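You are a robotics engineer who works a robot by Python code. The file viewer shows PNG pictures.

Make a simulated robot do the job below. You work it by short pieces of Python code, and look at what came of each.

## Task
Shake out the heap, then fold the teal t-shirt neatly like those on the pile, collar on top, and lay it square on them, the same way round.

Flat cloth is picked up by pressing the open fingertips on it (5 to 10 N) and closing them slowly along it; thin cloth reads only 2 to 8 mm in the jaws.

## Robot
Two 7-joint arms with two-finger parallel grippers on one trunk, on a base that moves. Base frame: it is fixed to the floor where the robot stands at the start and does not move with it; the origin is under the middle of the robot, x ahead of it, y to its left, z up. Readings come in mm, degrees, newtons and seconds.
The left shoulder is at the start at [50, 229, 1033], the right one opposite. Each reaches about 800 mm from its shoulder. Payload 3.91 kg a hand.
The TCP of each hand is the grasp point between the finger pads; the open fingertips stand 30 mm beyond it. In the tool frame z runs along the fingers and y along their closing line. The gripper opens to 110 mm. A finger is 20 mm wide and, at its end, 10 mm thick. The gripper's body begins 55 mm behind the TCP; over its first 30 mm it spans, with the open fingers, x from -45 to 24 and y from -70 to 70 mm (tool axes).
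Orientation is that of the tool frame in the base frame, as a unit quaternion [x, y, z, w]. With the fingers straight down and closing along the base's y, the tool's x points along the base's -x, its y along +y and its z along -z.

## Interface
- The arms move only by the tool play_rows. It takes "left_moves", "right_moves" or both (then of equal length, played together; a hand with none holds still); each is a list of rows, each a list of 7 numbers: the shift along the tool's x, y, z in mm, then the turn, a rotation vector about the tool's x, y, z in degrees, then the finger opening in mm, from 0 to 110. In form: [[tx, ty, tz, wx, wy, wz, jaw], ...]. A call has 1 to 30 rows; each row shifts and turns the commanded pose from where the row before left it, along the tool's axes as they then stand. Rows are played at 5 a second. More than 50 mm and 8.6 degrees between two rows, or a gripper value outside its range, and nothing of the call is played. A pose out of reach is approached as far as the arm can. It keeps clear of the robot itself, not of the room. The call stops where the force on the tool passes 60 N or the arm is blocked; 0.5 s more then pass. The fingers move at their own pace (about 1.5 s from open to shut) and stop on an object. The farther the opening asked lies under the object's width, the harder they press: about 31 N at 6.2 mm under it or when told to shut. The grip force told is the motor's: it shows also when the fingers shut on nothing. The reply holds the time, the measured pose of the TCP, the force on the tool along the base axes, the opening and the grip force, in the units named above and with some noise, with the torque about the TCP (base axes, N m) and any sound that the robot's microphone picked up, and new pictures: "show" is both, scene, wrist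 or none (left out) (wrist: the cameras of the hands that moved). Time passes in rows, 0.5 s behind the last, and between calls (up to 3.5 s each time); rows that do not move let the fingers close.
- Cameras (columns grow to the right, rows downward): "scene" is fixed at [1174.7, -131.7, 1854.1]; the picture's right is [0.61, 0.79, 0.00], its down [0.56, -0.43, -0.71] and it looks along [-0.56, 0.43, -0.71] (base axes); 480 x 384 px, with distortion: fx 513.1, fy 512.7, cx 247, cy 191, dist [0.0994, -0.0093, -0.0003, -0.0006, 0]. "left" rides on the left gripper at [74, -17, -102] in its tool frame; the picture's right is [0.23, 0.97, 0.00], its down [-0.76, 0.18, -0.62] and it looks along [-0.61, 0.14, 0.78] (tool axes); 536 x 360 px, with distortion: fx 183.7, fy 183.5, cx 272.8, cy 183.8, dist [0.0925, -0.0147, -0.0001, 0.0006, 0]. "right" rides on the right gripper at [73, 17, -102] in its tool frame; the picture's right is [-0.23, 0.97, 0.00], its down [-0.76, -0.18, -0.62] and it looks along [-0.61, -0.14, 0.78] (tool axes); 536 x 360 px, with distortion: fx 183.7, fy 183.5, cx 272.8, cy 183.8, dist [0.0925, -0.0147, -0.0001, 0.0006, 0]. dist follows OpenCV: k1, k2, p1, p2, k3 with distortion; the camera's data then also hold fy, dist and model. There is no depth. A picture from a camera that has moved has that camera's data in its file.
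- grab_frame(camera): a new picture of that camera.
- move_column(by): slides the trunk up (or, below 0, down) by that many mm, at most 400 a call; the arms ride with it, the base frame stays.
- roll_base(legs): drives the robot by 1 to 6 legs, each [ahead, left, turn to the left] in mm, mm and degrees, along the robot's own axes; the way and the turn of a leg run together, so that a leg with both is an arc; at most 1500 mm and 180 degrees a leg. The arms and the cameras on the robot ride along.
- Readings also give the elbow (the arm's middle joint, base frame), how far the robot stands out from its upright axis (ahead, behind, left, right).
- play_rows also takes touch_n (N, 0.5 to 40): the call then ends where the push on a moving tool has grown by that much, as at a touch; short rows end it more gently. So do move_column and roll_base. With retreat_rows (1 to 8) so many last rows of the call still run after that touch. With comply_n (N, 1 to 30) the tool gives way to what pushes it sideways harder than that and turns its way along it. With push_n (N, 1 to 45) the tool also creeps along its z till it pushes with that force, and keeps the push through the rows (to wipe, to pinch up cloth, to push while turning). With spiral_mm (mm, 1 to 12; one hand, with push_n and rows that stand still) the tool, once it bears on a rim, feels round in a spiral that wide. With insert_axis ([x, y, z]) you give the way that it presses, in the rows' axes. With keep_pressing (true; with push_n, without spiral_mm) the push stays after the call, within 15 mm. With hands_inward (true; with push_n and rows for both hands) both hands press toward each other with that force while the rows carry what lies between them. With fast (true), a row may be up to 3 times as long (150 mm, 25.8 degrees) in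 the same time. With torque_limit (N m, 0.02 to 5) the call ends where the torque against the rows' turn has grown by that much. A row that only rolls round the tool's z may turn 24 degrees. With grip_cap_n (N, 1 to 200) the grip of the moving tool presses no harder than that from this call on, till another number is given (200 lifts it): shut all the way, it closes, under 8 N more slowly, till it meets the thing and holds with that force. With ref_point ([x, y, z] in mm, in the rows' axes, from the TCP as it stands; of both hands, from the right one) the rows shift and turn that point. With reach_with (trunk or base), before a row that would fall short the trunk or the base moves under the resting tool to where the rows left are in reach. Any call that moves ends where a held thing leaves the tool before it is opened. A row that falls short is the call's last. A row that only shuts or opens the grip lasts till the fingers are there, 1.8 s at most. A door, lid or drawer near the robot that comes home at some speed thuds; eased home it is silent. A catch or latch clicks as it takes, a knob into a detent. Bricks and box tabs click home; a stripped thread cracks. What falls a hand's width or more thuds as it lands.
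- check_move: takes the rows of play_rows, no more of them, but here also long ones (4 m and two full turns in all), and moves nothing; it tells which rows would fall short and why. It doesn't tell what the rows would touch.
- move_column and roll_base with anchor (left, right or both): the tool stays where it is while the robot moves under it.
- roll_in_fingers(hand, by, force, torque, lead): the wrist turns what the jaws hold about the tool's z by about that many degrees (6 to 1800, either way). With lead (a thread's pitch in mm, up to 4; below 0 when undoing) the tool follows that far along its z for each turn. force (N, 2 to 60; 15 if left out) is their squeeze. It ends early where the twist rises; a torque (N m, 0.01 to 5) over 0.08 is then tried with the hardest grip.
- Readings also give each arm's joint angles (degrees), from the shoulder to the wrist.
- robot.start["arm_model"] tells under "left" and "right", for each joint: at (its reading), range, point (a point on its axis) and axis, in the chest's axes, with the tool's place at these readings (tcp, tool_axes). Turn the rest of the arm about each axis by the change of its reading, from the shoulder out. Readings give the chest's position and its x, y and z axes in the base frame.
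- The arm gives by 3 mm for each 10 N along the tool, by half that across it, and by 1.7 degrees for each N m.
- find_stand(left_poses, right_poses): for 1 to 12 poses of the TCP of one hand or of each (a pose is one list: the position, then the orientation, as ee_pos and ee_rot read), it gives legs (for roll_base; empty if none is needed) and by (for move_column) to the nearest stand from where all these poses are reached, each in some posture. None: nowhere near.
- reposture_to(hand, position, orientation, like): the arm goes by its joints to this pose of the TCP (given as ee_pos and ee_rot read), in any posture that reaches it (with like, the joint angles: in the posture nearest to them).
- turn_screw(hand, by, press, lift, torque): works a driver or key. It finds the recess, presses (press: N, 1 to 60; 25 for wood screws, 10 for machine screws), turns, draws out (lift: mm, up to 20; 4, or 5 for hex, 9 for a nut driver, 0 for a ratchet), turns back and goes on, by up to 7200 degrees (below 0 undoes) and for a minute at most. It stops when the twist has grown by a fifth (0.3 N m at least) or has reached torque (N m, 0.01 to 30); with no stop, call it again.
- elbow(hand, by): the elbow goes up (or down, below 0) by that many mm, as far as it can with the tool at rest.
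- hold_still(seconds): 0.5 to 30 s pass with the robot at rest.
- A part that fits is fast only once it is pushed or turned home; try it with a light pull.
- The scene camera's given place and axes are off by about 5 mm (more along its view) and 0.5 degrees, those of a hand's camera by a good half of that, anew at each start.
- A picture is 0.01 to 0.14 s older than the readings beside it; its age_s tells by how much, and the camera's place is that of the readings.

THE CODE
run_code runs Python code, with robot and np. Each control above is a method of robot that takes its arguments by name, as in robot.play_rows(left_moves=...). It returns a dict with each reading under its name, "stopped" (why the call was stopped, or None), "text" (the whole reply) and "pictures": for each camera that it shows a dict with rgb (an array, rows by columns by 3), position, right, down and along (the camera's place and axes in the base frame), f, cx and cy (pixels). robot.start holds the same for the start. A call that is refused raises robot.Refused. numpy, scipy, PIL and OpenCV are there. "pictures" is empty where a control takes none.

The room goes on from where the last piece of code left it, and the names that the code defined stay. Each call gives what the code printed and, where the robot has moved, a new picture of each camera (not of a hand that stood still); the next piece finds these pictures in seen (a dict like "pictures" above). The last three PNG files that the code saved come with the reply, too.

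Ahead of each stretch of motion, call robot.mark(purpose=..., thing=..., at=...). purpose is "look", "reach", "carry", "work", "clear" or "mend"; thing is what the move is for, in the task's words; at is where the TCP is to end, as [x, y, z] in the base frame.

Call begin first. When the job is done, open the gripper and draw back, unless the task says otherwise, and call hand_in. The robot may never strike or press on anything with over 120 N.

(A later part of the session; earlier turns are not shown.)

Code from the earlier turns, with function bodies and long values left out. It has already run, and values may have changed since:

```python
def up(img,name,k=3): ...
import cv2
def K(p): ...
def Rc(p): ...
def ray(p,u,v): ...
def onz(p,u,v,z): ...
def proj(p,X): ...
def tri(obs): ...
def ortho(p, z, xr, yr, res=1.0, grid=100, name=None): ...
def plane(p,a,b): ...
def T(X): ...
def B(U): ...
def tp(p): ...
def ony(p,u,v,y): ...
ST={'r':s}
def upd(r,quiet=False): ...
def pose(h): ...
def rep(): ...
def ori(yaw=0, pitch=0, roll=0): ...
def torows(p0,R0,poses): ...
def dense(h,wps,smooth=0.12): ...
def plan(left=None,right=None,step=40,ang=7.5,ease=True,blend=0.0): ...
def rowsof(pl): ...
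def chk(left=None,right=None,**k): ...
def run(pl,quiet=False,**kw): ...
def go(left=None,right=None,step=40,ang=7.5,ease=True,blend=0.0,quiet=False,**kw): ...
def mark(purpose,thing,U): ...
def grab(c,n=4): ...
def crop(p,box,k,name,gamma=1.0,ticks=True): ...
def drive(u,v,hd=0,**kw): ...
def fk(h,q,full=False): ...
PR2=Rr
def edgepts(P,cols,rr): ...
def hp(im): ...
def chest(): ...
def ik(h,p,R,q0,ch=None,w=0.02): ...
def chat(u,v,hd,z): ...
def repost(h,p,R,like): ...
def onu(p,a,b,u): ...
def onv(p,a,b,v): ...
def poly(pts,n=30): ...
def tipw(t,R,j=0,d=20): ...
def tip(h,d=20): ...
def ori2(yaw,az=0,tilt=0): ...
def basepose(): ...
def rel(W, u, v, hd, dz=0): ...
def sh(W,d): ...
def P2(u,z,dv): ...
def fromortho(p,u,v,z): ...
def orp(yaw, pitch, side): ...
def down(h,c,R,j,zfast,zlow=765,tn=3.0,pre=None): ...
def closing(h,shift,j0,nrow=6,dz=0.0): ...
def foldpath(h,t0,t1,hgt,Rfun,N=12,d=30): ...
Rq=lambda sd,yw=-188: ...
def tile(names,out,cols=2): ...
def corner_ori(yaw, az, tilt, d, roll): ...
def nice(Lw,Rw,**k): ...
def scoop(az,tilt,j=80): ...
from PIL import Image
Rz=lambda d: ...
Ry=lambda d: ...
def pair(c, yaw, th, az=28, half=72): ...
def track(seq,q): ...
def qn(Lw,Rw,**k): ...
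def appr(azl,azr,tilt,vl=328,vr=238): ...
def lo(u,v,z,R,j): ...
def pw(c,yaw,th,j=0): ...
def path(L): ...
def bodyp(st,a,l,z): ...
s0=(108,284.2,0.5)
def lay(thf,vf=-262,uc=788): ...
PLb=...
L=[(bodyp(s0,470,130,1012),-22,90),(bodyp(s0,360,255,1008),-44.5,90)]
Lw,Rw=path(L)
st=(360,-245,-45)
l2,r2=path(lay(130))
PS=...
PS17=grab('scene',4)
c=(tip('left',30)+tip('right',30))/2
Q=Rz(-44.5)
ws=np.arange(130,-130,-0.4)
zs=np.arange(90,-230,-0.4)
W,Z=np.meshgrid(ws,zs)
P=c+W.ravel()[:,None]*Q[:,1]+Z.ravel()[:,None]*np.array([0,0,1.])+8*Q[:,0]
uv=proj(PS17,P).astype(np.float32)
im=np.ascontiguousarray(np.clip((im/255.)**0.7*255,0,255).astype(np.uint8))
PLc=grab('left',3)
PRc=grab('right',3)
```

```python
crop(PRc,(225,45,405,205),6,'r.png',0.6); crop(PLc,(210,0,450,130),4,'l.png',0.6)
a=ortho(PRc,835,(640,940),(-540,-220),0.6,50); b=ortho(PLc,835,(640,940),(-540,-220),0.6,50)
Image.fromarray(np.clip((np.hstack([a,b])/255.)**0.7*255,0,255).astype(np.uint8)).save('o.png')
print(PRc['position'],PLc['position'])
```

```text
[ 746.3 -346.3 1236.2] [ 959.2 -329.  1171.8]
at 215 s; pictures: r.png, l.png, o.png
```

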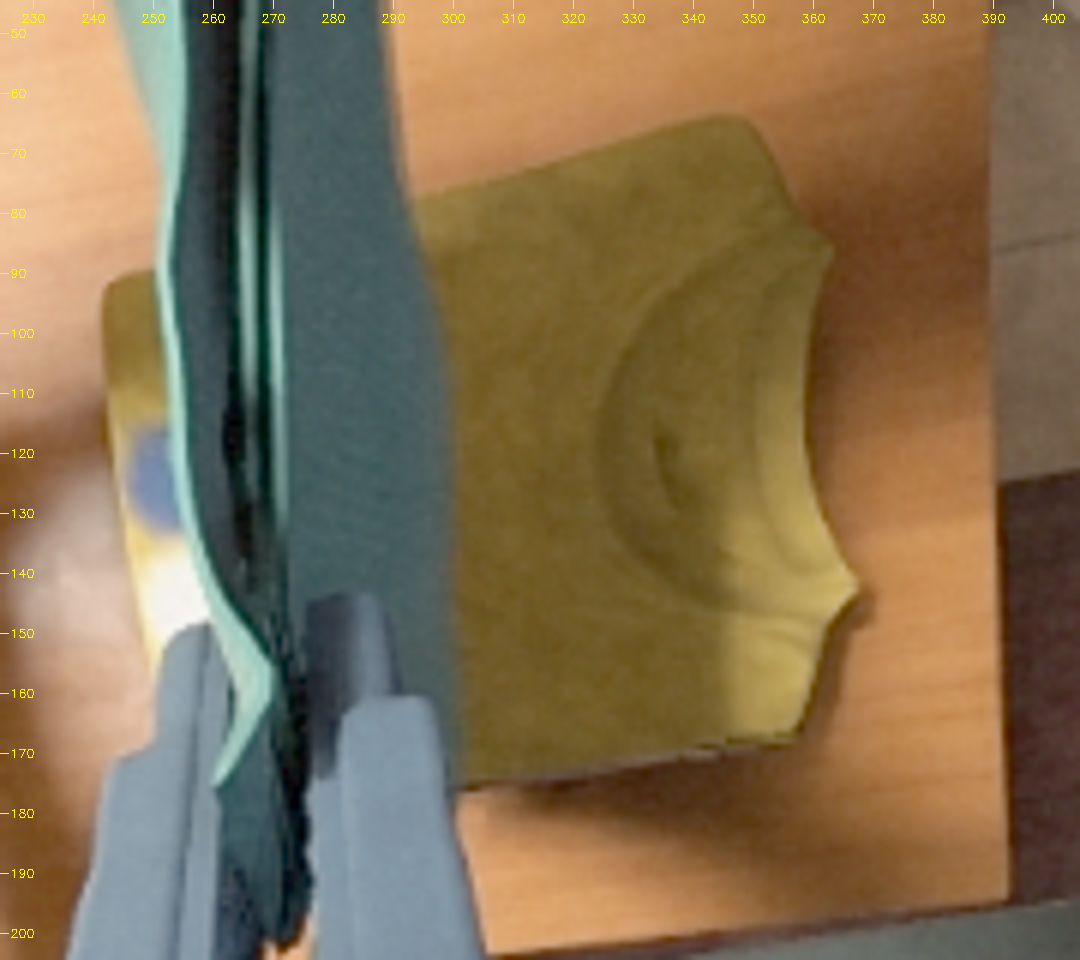

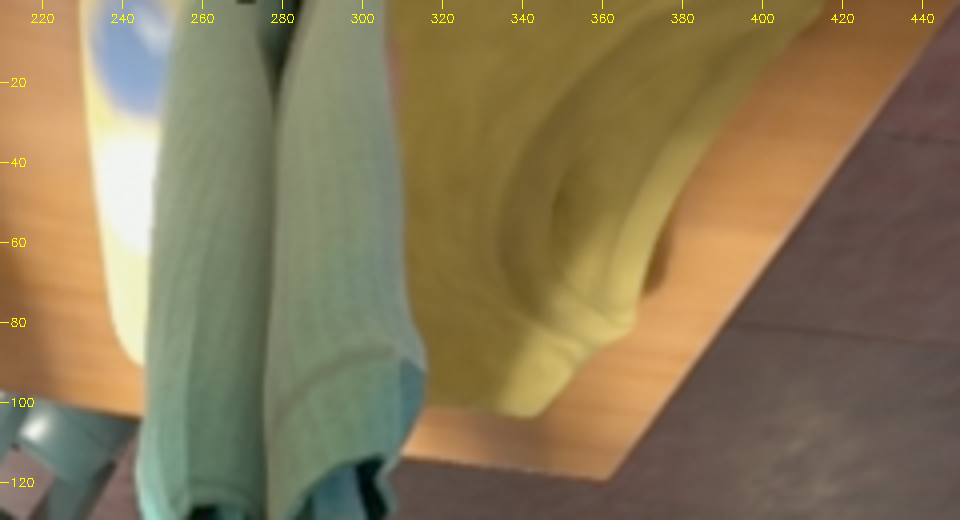

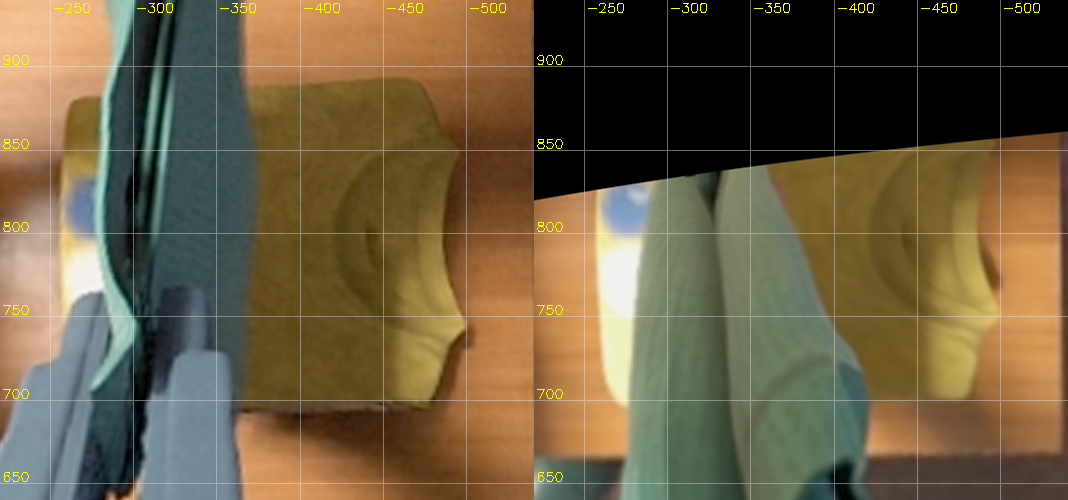

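```python
uc=791.5
L1=[([uc,-275,1070],-90,90),([uc,-254,1046],-90,90),([uc,-258,1033],-90,91),([uc,-272,1021],-90,94),([uc,-293,1009],-90,98),([uc,-327,991],-90,104),([uc,-368,962],-90,112)]
L2=[([uc,-412,918],-90,123),([uc,-436,880],-90,129),([uc,-446,859],-90,131)]
L3=[([uc,-490,866],-90,118,24),([uc,-535,880],-90,103,24),([uc,-545,960],-90,90,24)]
print(qn(*path(L1+L2+L3)))
Lw,Rw=path(L1)
if nice(Lw,Rw,step=14,ang=4):
    mark('carry','folded teal t-shirt',path(L2)[0][-1][0])
    r=go(Lw,Rw,step=14,ang=4,blend=0.8)
    PLd=grab('left',3); PRd=grab('right',3)
    crop(PRd,(110,0,430,230),3,'r.png',0.7); crop(PLd,(110,0,430,230),3,'l.png',0.7)
    a=ortho(PRd,840,(640,940),(-540,-220),0.6,50); b=ortho(PLd,840,(640,940),(-540,-220),0.6,50)
    Image.fromarray(np.clip((np.hstack([a,b])/255.)**0.7*255,0,255).astype(np.uint8)).save('o.png')
```

```text
right hand would fall short: row 3 (row 3: the arm would meet the robot's body; short by 5.0 mm and 0.0 degrees; another posture of the arm reaches the last pose; with reach_with the robot looks for a place from which the rows are
right hand would fall short: row 7 (row 7: the arm would meet the robot's body; short by 4.0 mm and 0.0 degrees; another posture of the arm reaches the last pose; with reach_with the robot looks for a place from which the rows are in reach)
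at 216 s; pictures: scene
```

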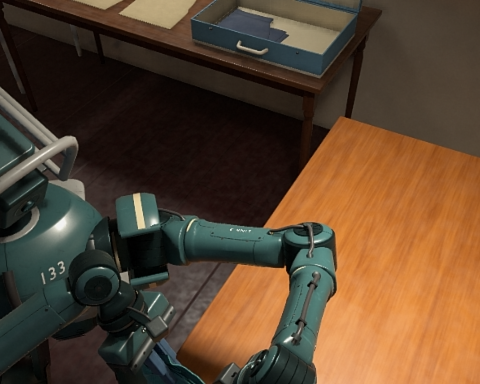

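```python
L1=[([uc,-280,1070],-90,94),([uc,-259,1046],-90,98),([uc,-261,1033],-90,99),([uc,-273,1021],-90,100),([uc,-293,1009],-90,102),([uc,-327,991],-90,106),([uc,-368,962],-90,113)]
print(qn(*path(L1+L2+L3)))
Lw,Rw=path(L1)
if nice(Lw,Rw,step=14,ang=4):
    mark('carry','folded teal t-shirt',path(L2)[0][-1][0])
    r=go(Lw,Rw,step=14,ang=4,blend=0.8)
    PLd=grab('left',3); PRd=grab('right',3)
    crop(PRd,(110,0,430,230),3,'r.png',0.7); crop(PLd,(110,0,430,230),3,'l.png',0.7)
    a=ortho(PRd,840,(640,940),(-540,-220),0.6,50); b=ortho(PLd,840,(640,940),(-540,-220),0.6,50)
    Image.fromarray(np.clip((np.hstack([a,b])/255.)**0.7*255,0,255).astype(np.uint8)).save('o.png')
```

```text
every row is in reach
every row is in reach
t 220.8 stopped None | base [ 360.5 -254.3] -46.4 chest z 1094.1
  left [ 847.5 -380.   986.8] z [-0.41, 0.37, -0.83] y [-0.07, -0.92, -0.38] F [-0.7  0.5 -0.4] w 6.6 g 14.9 q [113.0, 42.1, -117.0, 81.0, 129.6, -108.5, -97.4] el [ 855.4 -160.3 1180. ]
  right [ 732.4 -378.5  985.5] z [0.49, 0.36, -0.79] y [0.08, -0.93, -0.37] F [ 0.8 -0.  -1. ] w 8.2 g 14.5 q [84.6, 2.6, -77.6, 102.4, -103.8, 66.9, 54.7] el [ 444.7 -667.4 1069. ]
["left joints allow a turn about the tool's z of: [80.0, -280.0]", "right joints allow a turn about the tool's z of: [140.0, -230.0]"]
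at 221 s; pictures: scene, right, left, r.png, l.png, o.png
```

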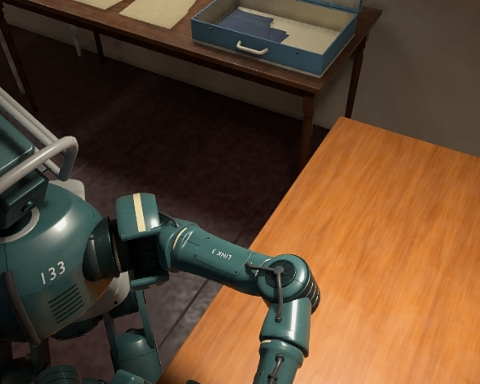

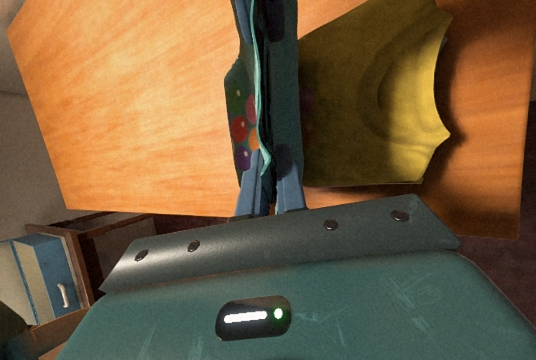

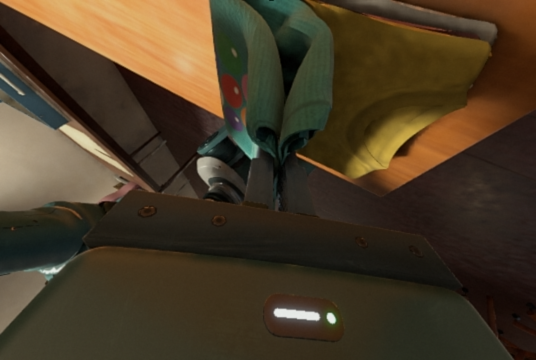

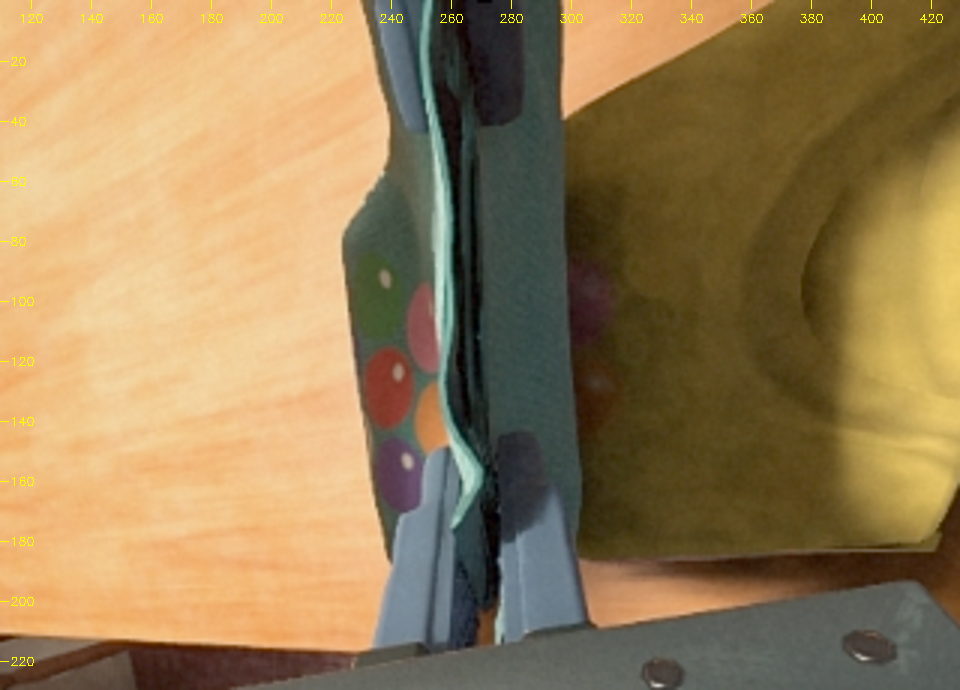

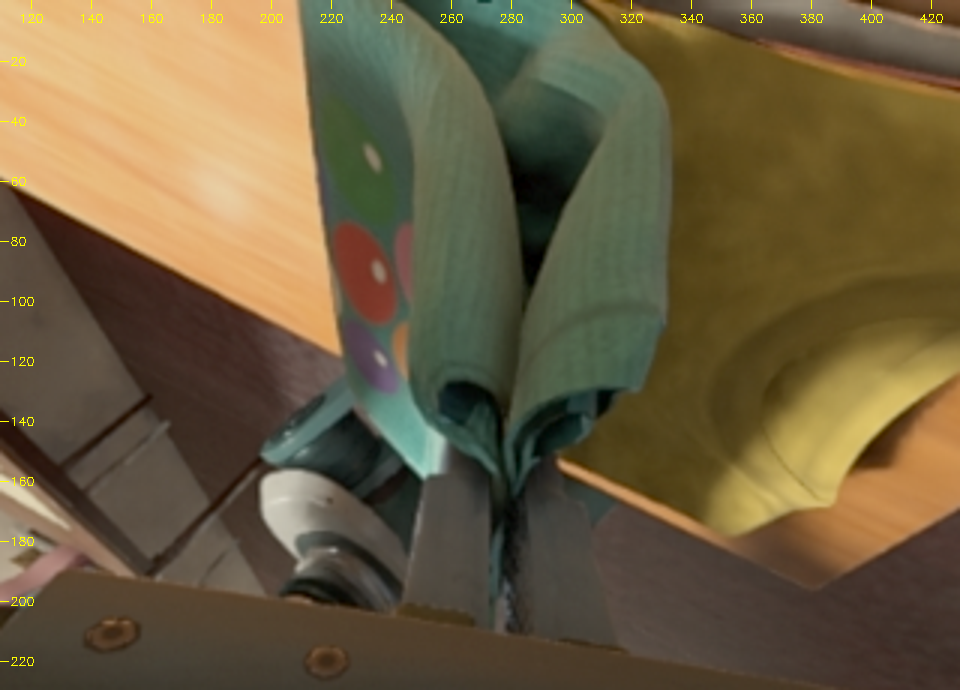

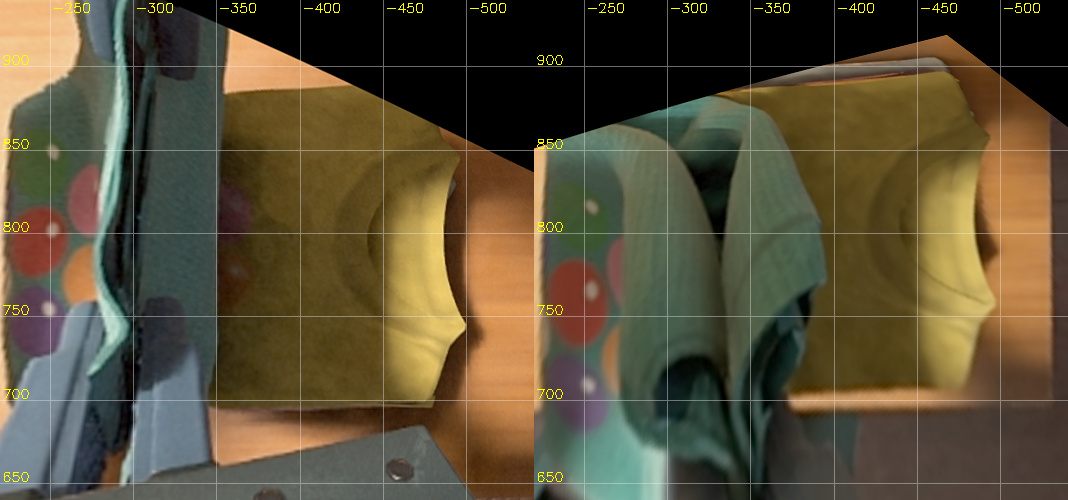

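```python
for nm,a,b in [('green',(238,93),(234,52)),('red',(242,124),(236,90)),('purple',(245,153),(236,119))]:
    print(nm,tri([(PRd,*a),(PLd,*b)]))
for z in (860,875):
    print(z,[onz(PRd,x,y,z) for x,y in [(224,80),(229,120),(233,150),(238,182)]])
print('neck',tri([(PRd,448,134),(PLd,388,167)]),'far neck',tri([(PRd,453,17),(PLd,466,103)]))
print(PRd['position'],PLd['position'])
```

```text
green (array([ 836.3, -274. ,  869.6]), [0.6, 0.6])
red (array([ 794.9, -274.9,  871.6]), [0.8, 0.8])
purple (array([ 753.8, -277. ,  877.7]), [0.4, 0.4])
860 [array([ 863.1, -244.3,  860. ]), array([ 807.5, -241.8,  860. ]), array([ 761.6, -240.5,  860. ]), array([ 709.1, -240.9,  860. ])]
875 [array([ 855.6, -256.7,  875. ]), array([ 803.6, -254.3,  875. ]), array([ 760.6, -253.1,  875. ]), array([ 711.4, -253.5,  875. ])]
neck (array([ 745.1, -503.3,  823.6]), [1.4, 1.4]) far neck (array([ 851.9, -499.9,  822.5]), [0.0, 0.0])
[ 745.4 -439.7 1097.2] [ 958.  -395.5 1048.3]
at 221 s; pictures: none, as the robot has not moved
```

```python
La=[([uc+.5,-385,964],-90,116),([uc+.5,-404,958],-90,120),([uc+.5,-424,936],-90,125)]
Lw,Rw=path(La)
if nice(Lw,Rw,step=9,ang=3):
    r=go(Lw,Rw,step=9,ang=3,blend=0.8)
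    PLd=grab('left',3); PRd=grab('right',3)
    crop(PRd,(130,0,450,230),3,'r.png',0.7); crop(PLd,(110,0,430,230),3,'l.png',0.7)
    a=ortho(PRd,840,(640,940),(-540,-200),0.6,50); b=ortho(PLd,840,(640,940),(-540,-200),0.6,50)
    Image.fromarray(np.clip((np.hstack([a,b])/255.)**0.7*255,0,255).astype(np.uint8)).save('o.png')
```

```text
every row is in reach
t 223.2 stopped None | base [ 360.5 -254.3] -46.4 chest z 1094.6
  left [ 848.5 -441.   957.9] z [-0.42, 0.54, -0.73] y [-0.08, -0.82, -0.56] F [-0.5  0.8 -0.9] w 6.6 g 14.8 q [105.9, 22.0, -124.7, 57.5, 134.7, -115.3, -101.5] el [ 828.4 -267.6 1163.9]
  right [ 733.3 -438.9  957. ] z [0.49, 0.52, -0.7] y [0.09, -0.83, -0.55] F [ 0.4  0.  -1.2] w 8.2 g 14.6 q [74.5, 12.9, -73.7, 100.0, -95.1, 59.8, 39.6] el [ 395.5 -697.  1018. ]
["left joints allow a turn about the tool's z of: [70.0, -280.0]", "right joints allow a turn about the tool's z of: [130.0, -210.0]"]
at 224 s; pictures: scene, right, left, r.png, l.png, o.png
```

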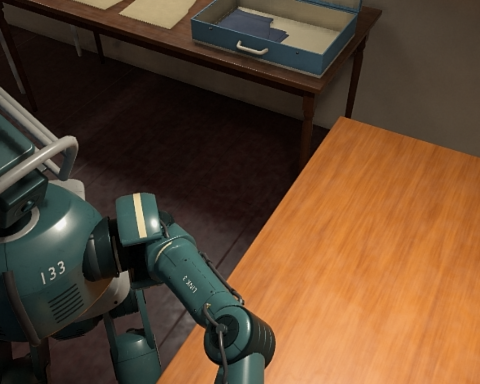

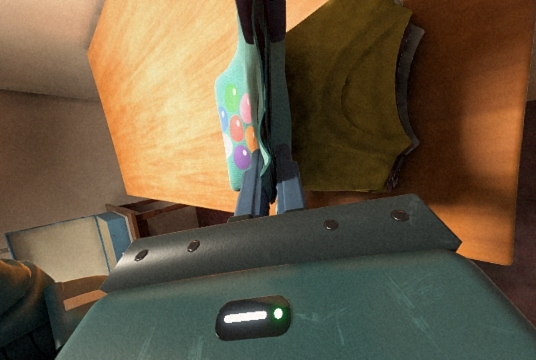

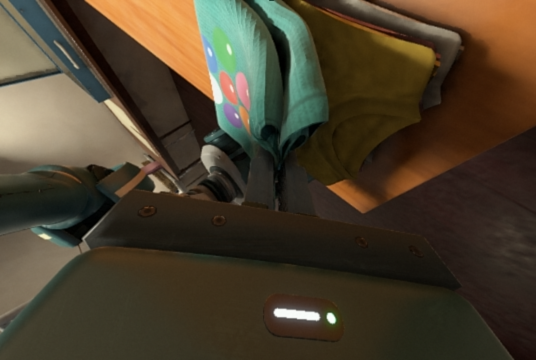

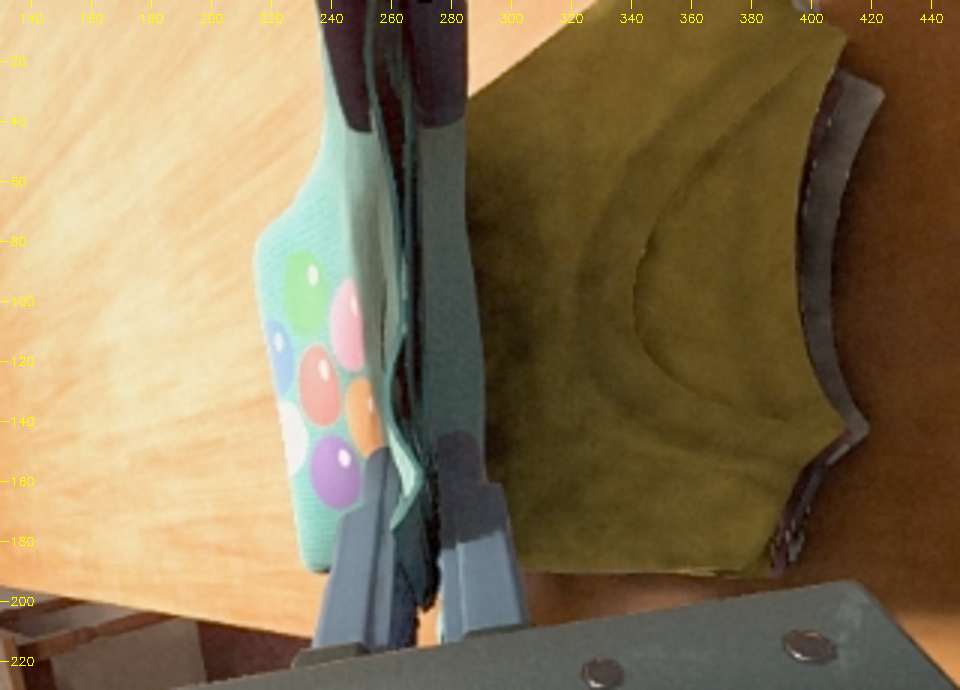

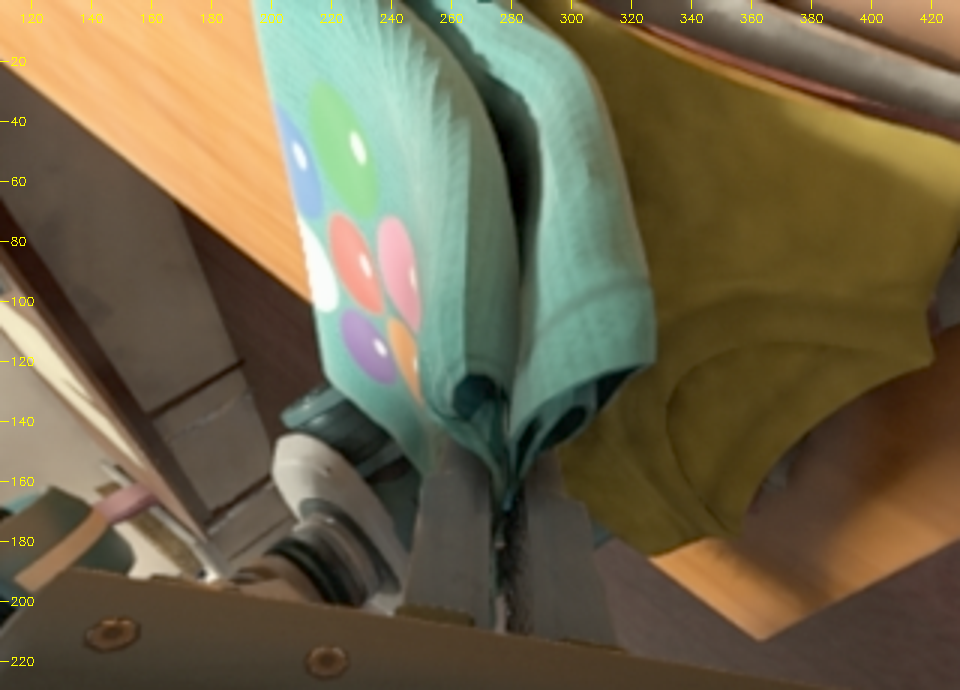

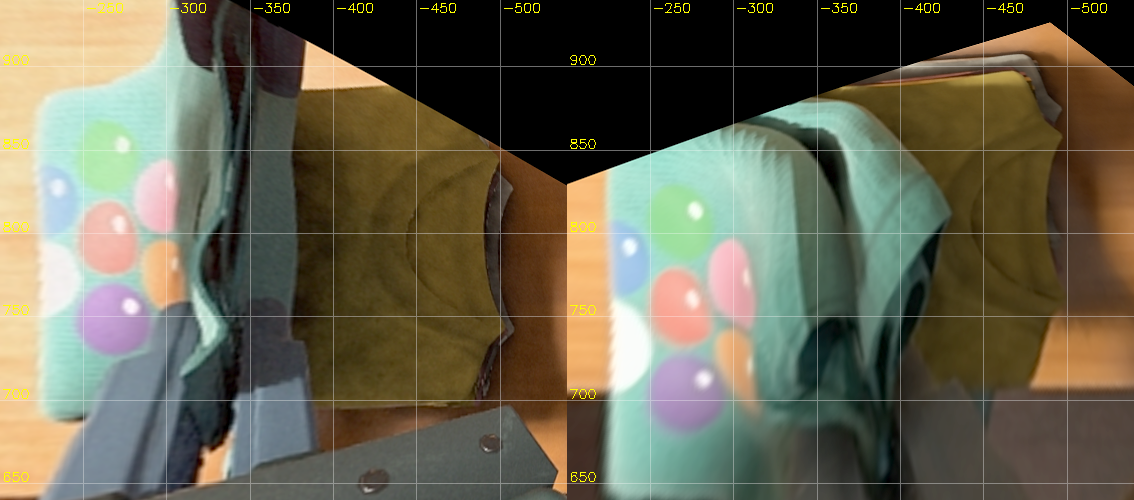

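```python
for nm,a,b in [('green',(234,91),(229,49)),('red',(238,122),(231.5,88)),('purple',(244,152),(236,115)),('blue',(222,114),(209.5,52))]:
    print(nm,tri([(PRd,*a),(PLd,*b)]))
for z in (860,870):
    print(z,[onz(PRd,x,y,z) for x,y in [(214.5,84),(218,115),(224,150),(230,186)]])
print('neck',tri([(PRd,411,144),(PLd,356,178)]),'far neck',tri([(PRd,411,11),(PLd,420,120)]))
print('far shoulder etc', onz(PRd,386,191,828))
print(tip('left',30),tip('right',30))
```

```text
green (array([ 838.6, -309.1,  869.8]), [0.6, 0.6])
red (array([ 797.5, -310.7,  872.2]), [0.4, 0.4])
purple (array([ 755.3, -312.8,  870.1]), [0.6, 0.6])
blue (array([ 816.8, -271.4,  867. ]), [1.1, 1.1])
860 [array([ 865.5, -253.2,  860. ]), array([ 820.5, -249. ,  860. ]), array([ 763.6, -250.1,  860. ]), array([ 700.5, -251.7,  860. ])]
870 [array([ 859.4, -267. ,  870. ]), array([ 816.7, -263. ,  870. ]), array([ 762.7, -264.1,  870. ]), array([ 702.9, -265.6,  870. ])]
neck (array([ 741.7, -501.6,  821.8]), [0.4, 0.4]) far neck (array([ 851.2, -498. ,  827.1]), [0.7, 0.7])
far shoulder etc [ 695.2 -482.1  828. ]
[ 835.9 -424.9  936. ] [ 748.1 -423.4  936. ]
at 224 s; pictures: none, as the robot has not moved
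```

```python
Lb=[([uc,-442,912],-90,128),([uc,-451,882],-90,130),([uc,-454,858],-90,131)]
L3=[([uc,-490,866],-90,120,26),([uc,-535,882],-90,104,26),([uc,-545,960],-90,90,26)]
print(qn(*path(Lb+L3)))
Lw,Rw=path(Lb)
if nice(Lw,Rw,step=11,ang=3):
    r=go(Lw,Rw,step=11,ang=3,blend=0.8)
    PLe=grab('left',3); PRe=grab('right',3)
    crop(PRe,(130,0,450,230),3,'r.png',0.7); crop(PLe,(110,0,430,230),3,'l.png',0.7)
    a=ortho(PRe,862,(640,940),(-540,-200),0.6,50); b=ortho(PLe,862,(640,940),(-540,-200),0.6,50)
    Image.fromarray(np.clip((np.hstack([a,b])/255.)**0.7*255,0,255).astype(np.uint8)).save('o.png')
```

```text
every row is in reach
every row is in reach
t 225.8 stopped None | base [ 360.6 -254.3] -46.4 chest z 1094.9
  left [ 847.5 -471.5  879.3] z [-0.42, 0.61, -0.68] y [-0.08, -0.76, -0.64] F [-0.6 -0.2  1.3] w 6.6 g 14.9 q [94.8, 6.6, -140.0, 35.3, 142.4, -115.3, -111.5] el [ 787.9 -339.4 1105.1]
  right [ 731.6 -471.   878.9] z [0.49, 0.59, -0.64] y [0.09, -0.77, -0.64] F [ 0.8 -0.8  0.9] w 8.2 g 14.5 q [63.6, 17.4, -74.5, 94.5, -91.4, 53.2, 25.3] el [ 361.4 -695.   964.9]
["left joints allow a turn about the tool's z of: [60.0, -280.0]", "right joints allow a turn about the tool's z of: [150.0, -190.0]"]
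at 226 s; pictures: scene, right, left, r.png, l.png, o.png
```

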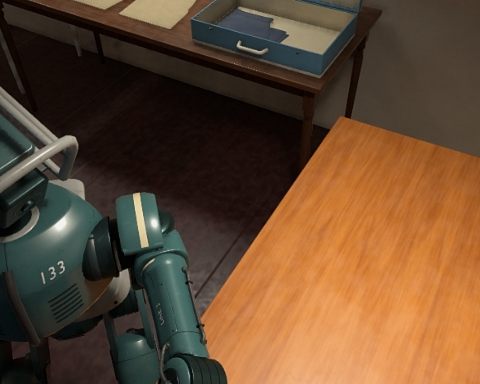

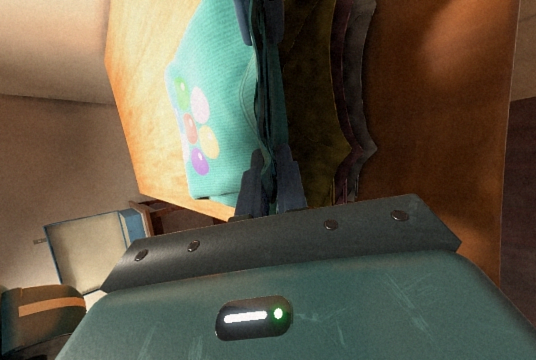

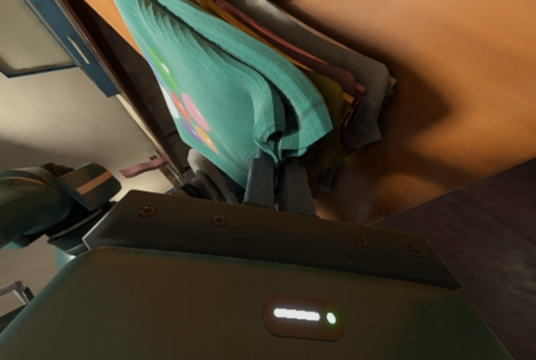

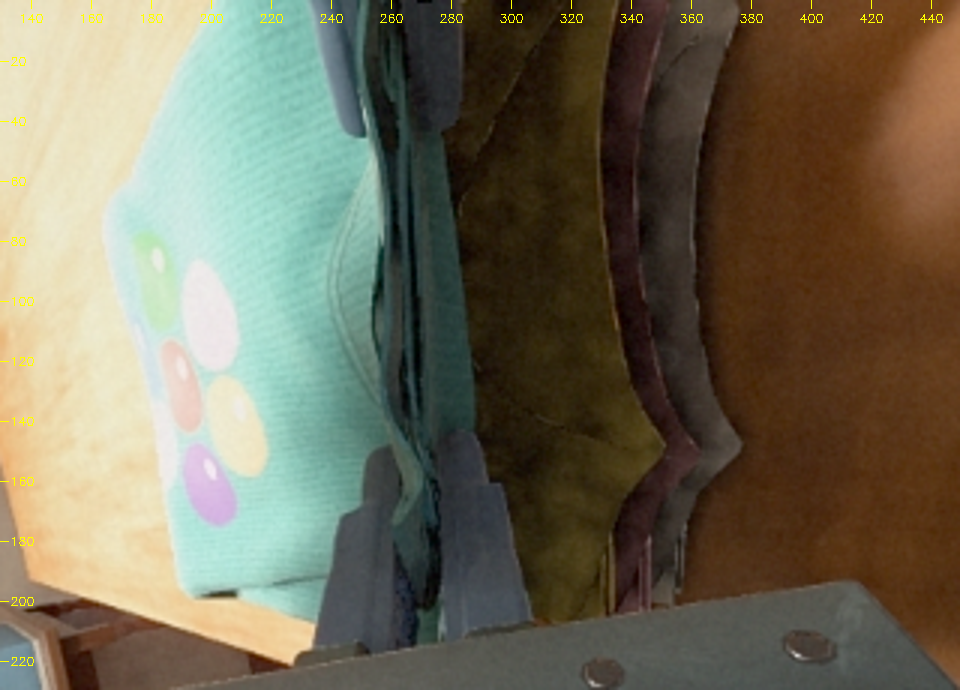

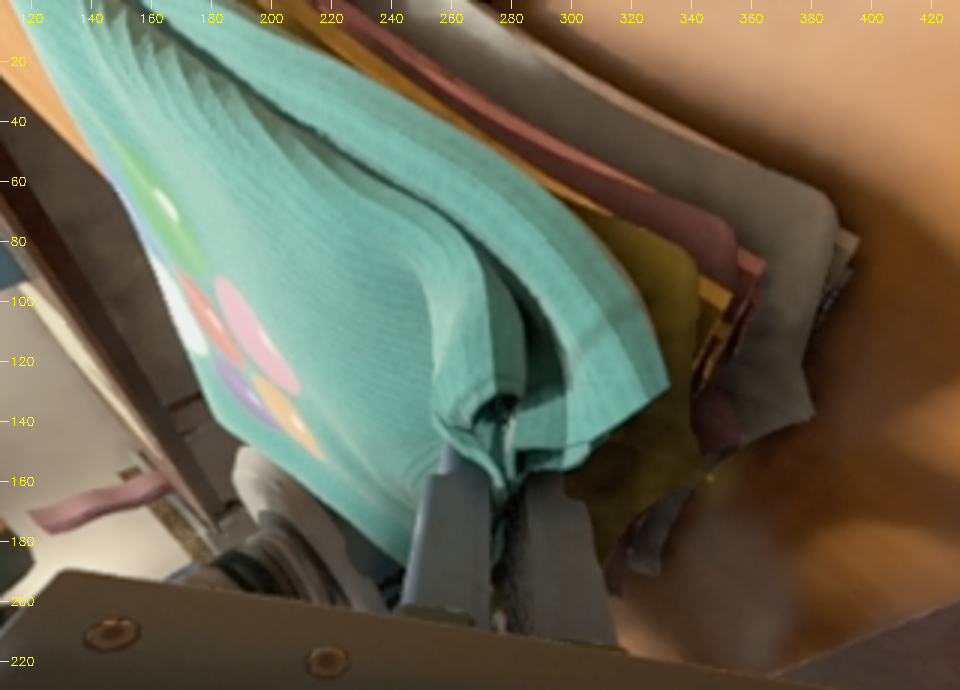

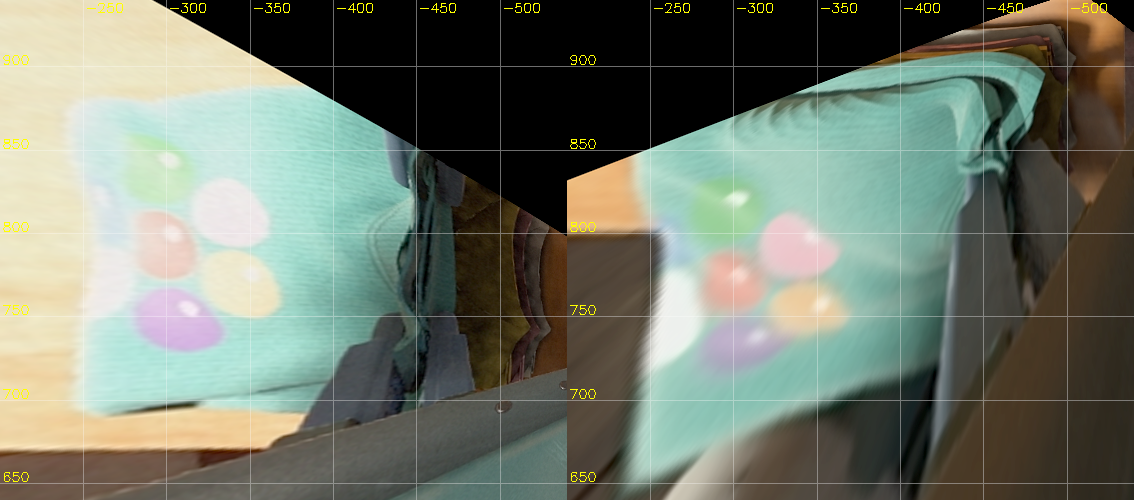

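```python
for nm,a,b in [('green',(182,86),(165.5,68)),('red',(189.5,122),(186,110)),('purple',(199,156),(194,133)),('orange',(209,136),(208,139))]:
    print(nm,tri([(PRe,*a),(PLe,*b)]))
print('fold near corner',tri([(PRe,189,195),(PLe,181,139)]))
print('far hem corner',[onz(PLe,332,128,z) for z in (840,850)],'yellow far shoulder',onz(PLe,341,90,828))
print('yellow neck',onz(PRe,351,148,823))
print(upd(robot.hold_still(seconds=0.5),True)['text'][:0] if False else '')
```

```text
green (array([ 836. , -323.9,  870.2]), [0.8, 0.8])
red (array([ 794.6, -331. ,  870.8]), [2.7, 2.7])
purple (array([ 754.4, -328.5,  868.4]), [0.6, 0.6])
orange (array([ 774. , -362.2,  867.3]), [0.6, 0.6])
fold near corner (array([ 701.4, -281.4,  874. ]), [0.1, 0.1])
far hem corner [array([ 876.1, -480.3,  840. ]), array([ 885.1, -483. ,  850. ])] yellow far shoulder [ 889.9 -469.9  828. ]
yellow neck [ 743.7 -500.3  823. ]
at 226 s; pictures: none, as the robot has not moved
```

```python
Lw,Rw=path([([uc,-451,862],-90,131,20)])
L3=[([uc,-488,867],-90,122,28),([uc,-535,880],-90,105,30),([uc,-548,925],-90,95,30),([uc,-540,975],-90,90,30)]
L3w,R3w=path(L3)
if nice(Lw+L3w,Rw+R3w):
    mark('clear','folded teal t-shirt',L3w[-1][0])
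    pl={'left':[Lw[0],Lw[0]],'right':[Rw[0],Rw[0]]}
    r=run(pl)
    if r['left_gripper_width']>15 and r['right_gripper_width']>15:
        r=go(L3w,R3w,step=16,ang=5,blend=0.8)
    PLf=grab('left',4); PRf=grab('right',4)
    crop(PRf,(40,0,360,230),3,'r.png',0.8); crop(PLf,(20,0,340,230),3,'l.png',0.8)
    a=ortho(PRf,862,(640,940),(-540,-200),0.6,50); b=ortho(PLf,862,(640,940),(-540,-200),0.6,50)
    Image.fromarray(np.clip((np.hstack([a,b])/255.)**0.8*255,0,255).astype(np.uint8)).save('o.png')
```

```text
every row is in reach
t 226.7 stopped None | base [ 360.5 -254.3] -46.4 chest z 1094.1
  left [ 849.  -470.   881.1] z [-0.41, 0.61, -0.68] y [-0.07, -0.76, -0.64] F [ 0.1  0.4 -0.2] w 19.5 g 0.1 q [95.4, 6.9, -140.1, 36.3, 142.1, -115.1, -111.0] el [ 790.2 -336.9 1107.9]
  right [ 732.5 -468.3  880.1] z [0.49, 0.59, -0.64] y [0.08, -0.77, -0.64] F [ 0.2 -0.2 -1.3] w 20.3 g 0.4 q [63.8, 17.1, -74.5, 94.7, -91.7, 53.2, 26.0] el [ 363.7 -694.7  966. ]
["left joints allow a turn about the tool's z of: [60.0, -280.0]", "right joints allow a turn about the tool's z of: [160.0, -190.0]"]
t 229.7 stopped None | base [ 360.5 -254.3] -46.4 chest z 1093.8
  left [ 848.2 -540.2 1002.8] z [-0.42, 0.02, -0.91] y [-0.07, -1.0, 0.02] F [ 0.7  0.3 -0.8] w 28.1 g 0.0 q [109.7, 22.7, -115.8, 54.6, 138.6, -94.8, -110.8] el [ 824.7 -261.7 1184.1]
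  right [ 732.2 -540.2 1001.3] z [0.5, 0.03, -0.87] y [0.09, -1.0, 0.02] F [0.3 0.2 0.4] w 28.5 g 0.0 q [91.0, 14.7, -78.1, 98.3, -104.0, 77.3, 32.2] el [ 393.8 -708.4 1104. ]
["left joints allow a turn about the tool's z of: [60.0, -290.0]", "right joints allow a turn about the tool's z of: [160.0, -200.0]"]
at 230 s; pictures: scene, right, left, r.png, l.png, o.png
```

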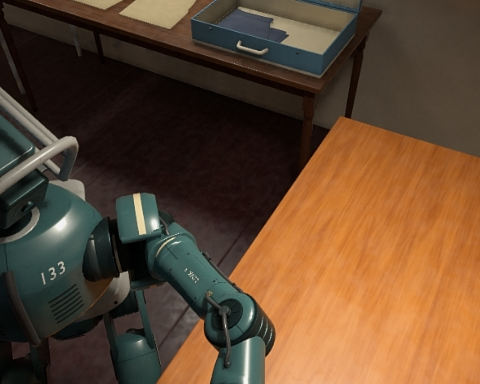

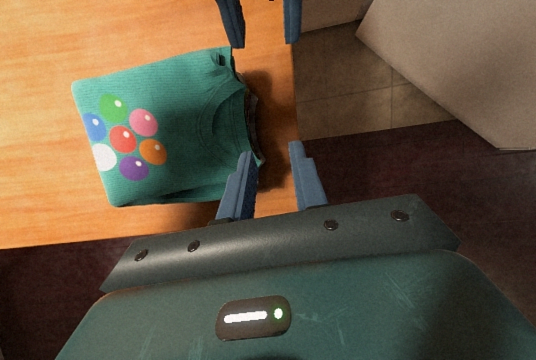

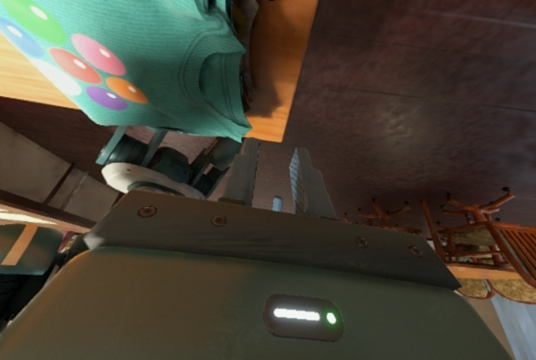

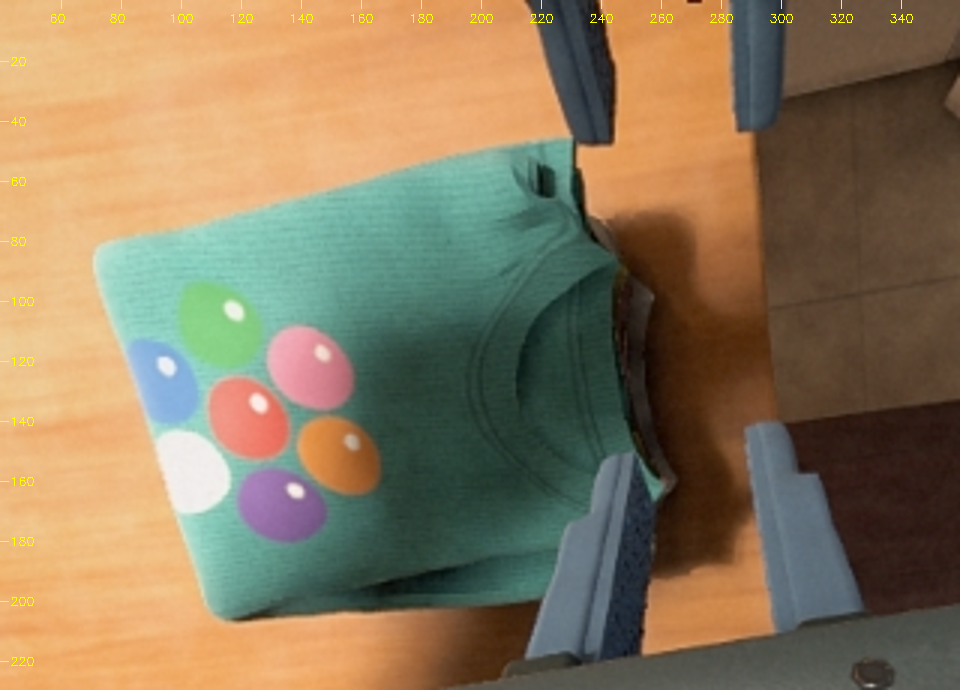

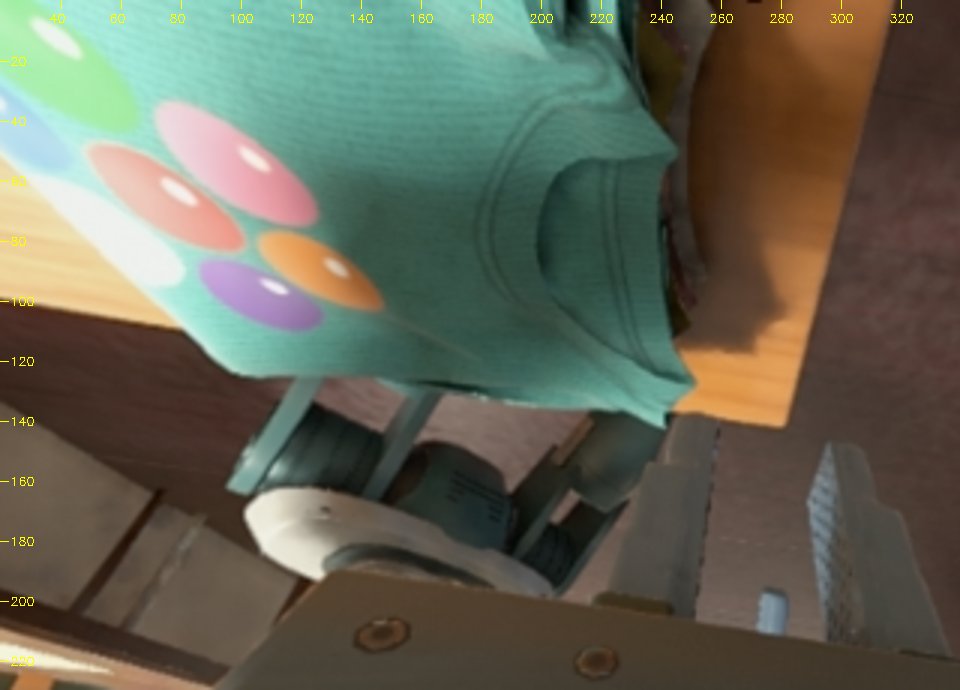

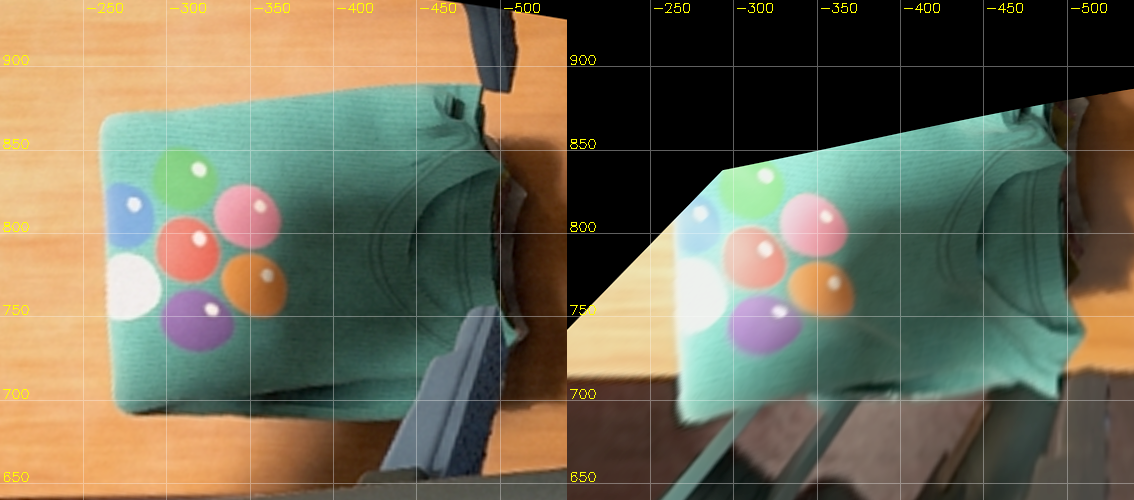

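```python
for nm,a,b in [('green',(117.5,103),(39,13)),('red',(126,134),(79,64)),('purple',(138,163),(111,95)),('orange',(157,147),(131.5,89)),('pink',(147,117),(104,52)),('far neck',(245,86),(245,52)),('near neck',(261,163),(251,127)),('collar low',(211,125),(199,83)),('fold near corner',(112,204),(97,123))]:
    print(nm,tri([(PRf,*a),(PLf,*b)]))
a=ortho(PR2,830,(650,930),(-540,-220),0.4,0); b=ortho(PRf,858,(650,930),(-540,-220),0.4,50)
hsv=cv2.cvtColor(a,cv2.COLOR_RGB2HSV); m=((hsv[...,0]>=19)&(hsv[...,0]<=32)&(hsv[...,1]>90)).astype(np.uint8)
m=cv2.morphologyEx(m,cv2.MORPH_OPEN,np.ones((7,7),np.uint8)); cs,_=cv2.findContours(m,cv2.RETR_EXTERNAL,cv2.CHAIN_APPROX_NONE); cy=max(cs,key=cv2.contourArea)
h2=cv2.cvtColor(ortho(PRf,858,(650,930),(-540,-220),0.4,0),cv2.COLOR_RGB2HSV); m2=((h2[...,0]>=55)&(h2[...,0]<=92)&(h2[...,1]>40)).astype(np.uint8)
m2=cv2.morphologyEx(m2,cv2.MORPH_OPEN,np.ones((7,7),np.uint8)); ct=max(cv2.findContours(m2,cv2.RETR_EXTERNAL,cv2.CHAIN_APPROX_NONE)[0],key=cv2.contourArea)
for nm,c in (('yellow',cy),('teal',ct)):
    (x,y),(w,h),an=cv2.minAreaRect(c); print(nm,'centre u,v',930-y*.4,-220-x*.4,'size',w*.4,h*.4,'angle',an)
cv2.drawContours(b,[cy],-1,(255,255,0),2); Image.fromarray(b).save('o.png')
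crop(PRf,(190,35,280,110),10,'r.png',0.7)
```

```text
green (array([ 837. , -323.4,  866.5]), [0.2, 0.2])
red (array([ 795.7, -325.3,  868.6]), [0.1, 0.1])
purple (array([ 754.5, -328.1,  863.1]), [0.3, 0.3])
orange (array([ 774.4, -363.5,  866.5]), [0.0, 0.0])
pink (array([ 815.2, -360.3,  867.9]), [0.1, 0.1])
far neck (array([ 841.7, -500.7,  859.7]), [0.4, 0.4])
near neck (array([ 737. , -509.4,  857.7]), [0.0, 0.0])
collar low (array([ 797.5, -445.4,  860.7]), [0.7, 0.7])
fold near corner (array([ 697.4, -278.3,  867.9]), [0.2, 0.2])
yellow centre u,v 792.0649536132812 -378.22343750000005 size 200.09288330078127 239.93718261718752 angle 89.73837280273438
teal centre u,v 786.53896484375 -381.4999633789063 size 202.30999755859375 242.400830078125 angle 87.07009887695312
at 230 s; pictures: o.png, r.png
```

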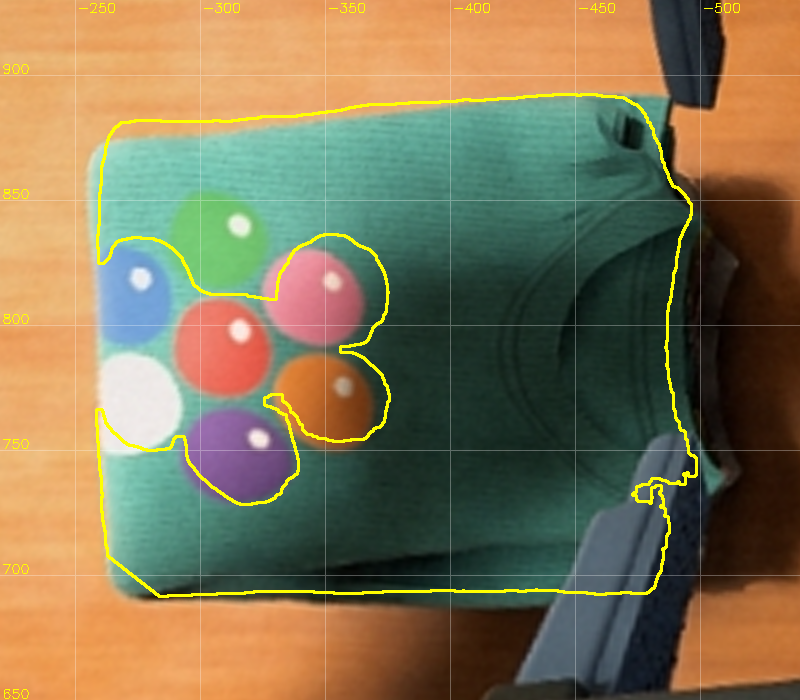

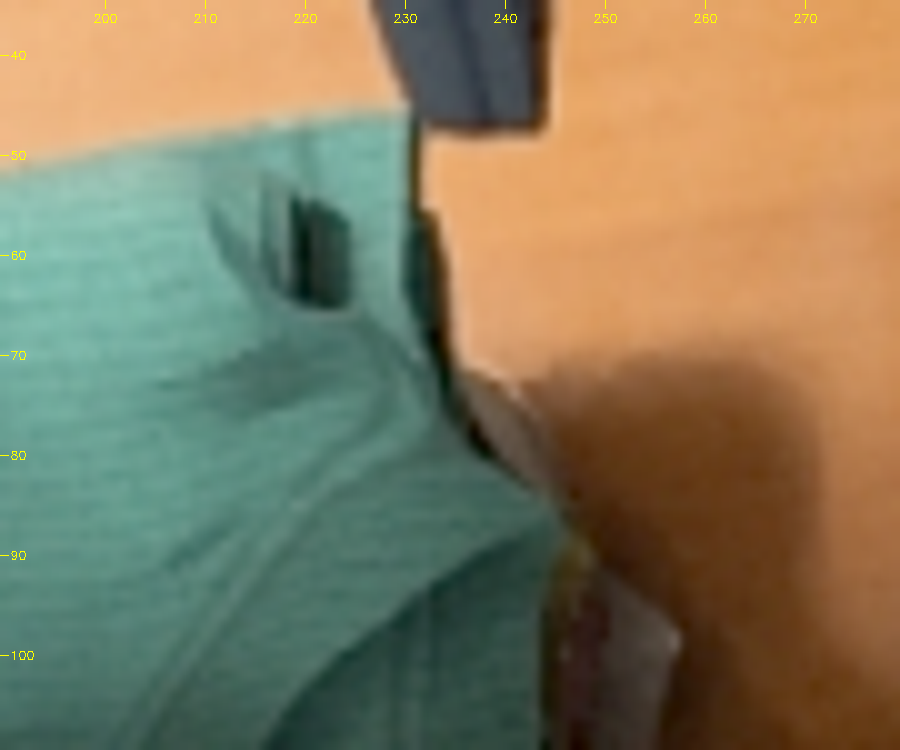

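```python
Lw,Rw=path([([670,-535,1040],-80,85,90)])
if nice(Lw,Rw,step=30):
    mark('clear','folded teal t-shirt',Lw[-1][0])
    r=go(Lw,Rw,step=30)
    PRg=grab('right',4); PLg=grab('left',4)
    Image.fromarray(PRg['rgb']).resize((1072,720),Image.LANCZOS).save('r.png')
    b=ortho(PRg,858,(650,930),(-540,-220),0.4,50); cv2.drawContours(b,[cy],-1,(255,255,0),1); Image.fromarray(b).save('o.png')
```

```text
every row is in reach
t 231.5 stopped None | base [ 360.6 -254.3] -46.4 chest z 1094.1
  left [ 725.3 -523.5 1066.3] z [-0.39, -0.14, -0.91] y [0.1, -0.99, 0.11] F [ 0.6  0.1 -0.7] w 90.1 g 0.0 q [125.0, 31.1, -113.8, 89.3, 142.0, -76.3, -81.3] el [ 821.5 -197.9 1245. ]
  right [ 612.  -543.4 1067.4] z [0.49, 0.03, -0.87] y [0.26, -0.96, 0.11] F [ 0.3 -0.1  0.6] w 90.1 g 0.0 q [97.1, 31.1, -69.1, 120.1, -91.3, 85.7, 27.7] el [ 310.5 -743.5 1135. ]
["left joints allow a turn about the tool's z of: [100.0, -270.0]", "right joints allow a turn about the tool's z of: [140.0, -200.0]"]
at 231 s; pictures: scene, right, left, r.png, o.png
```

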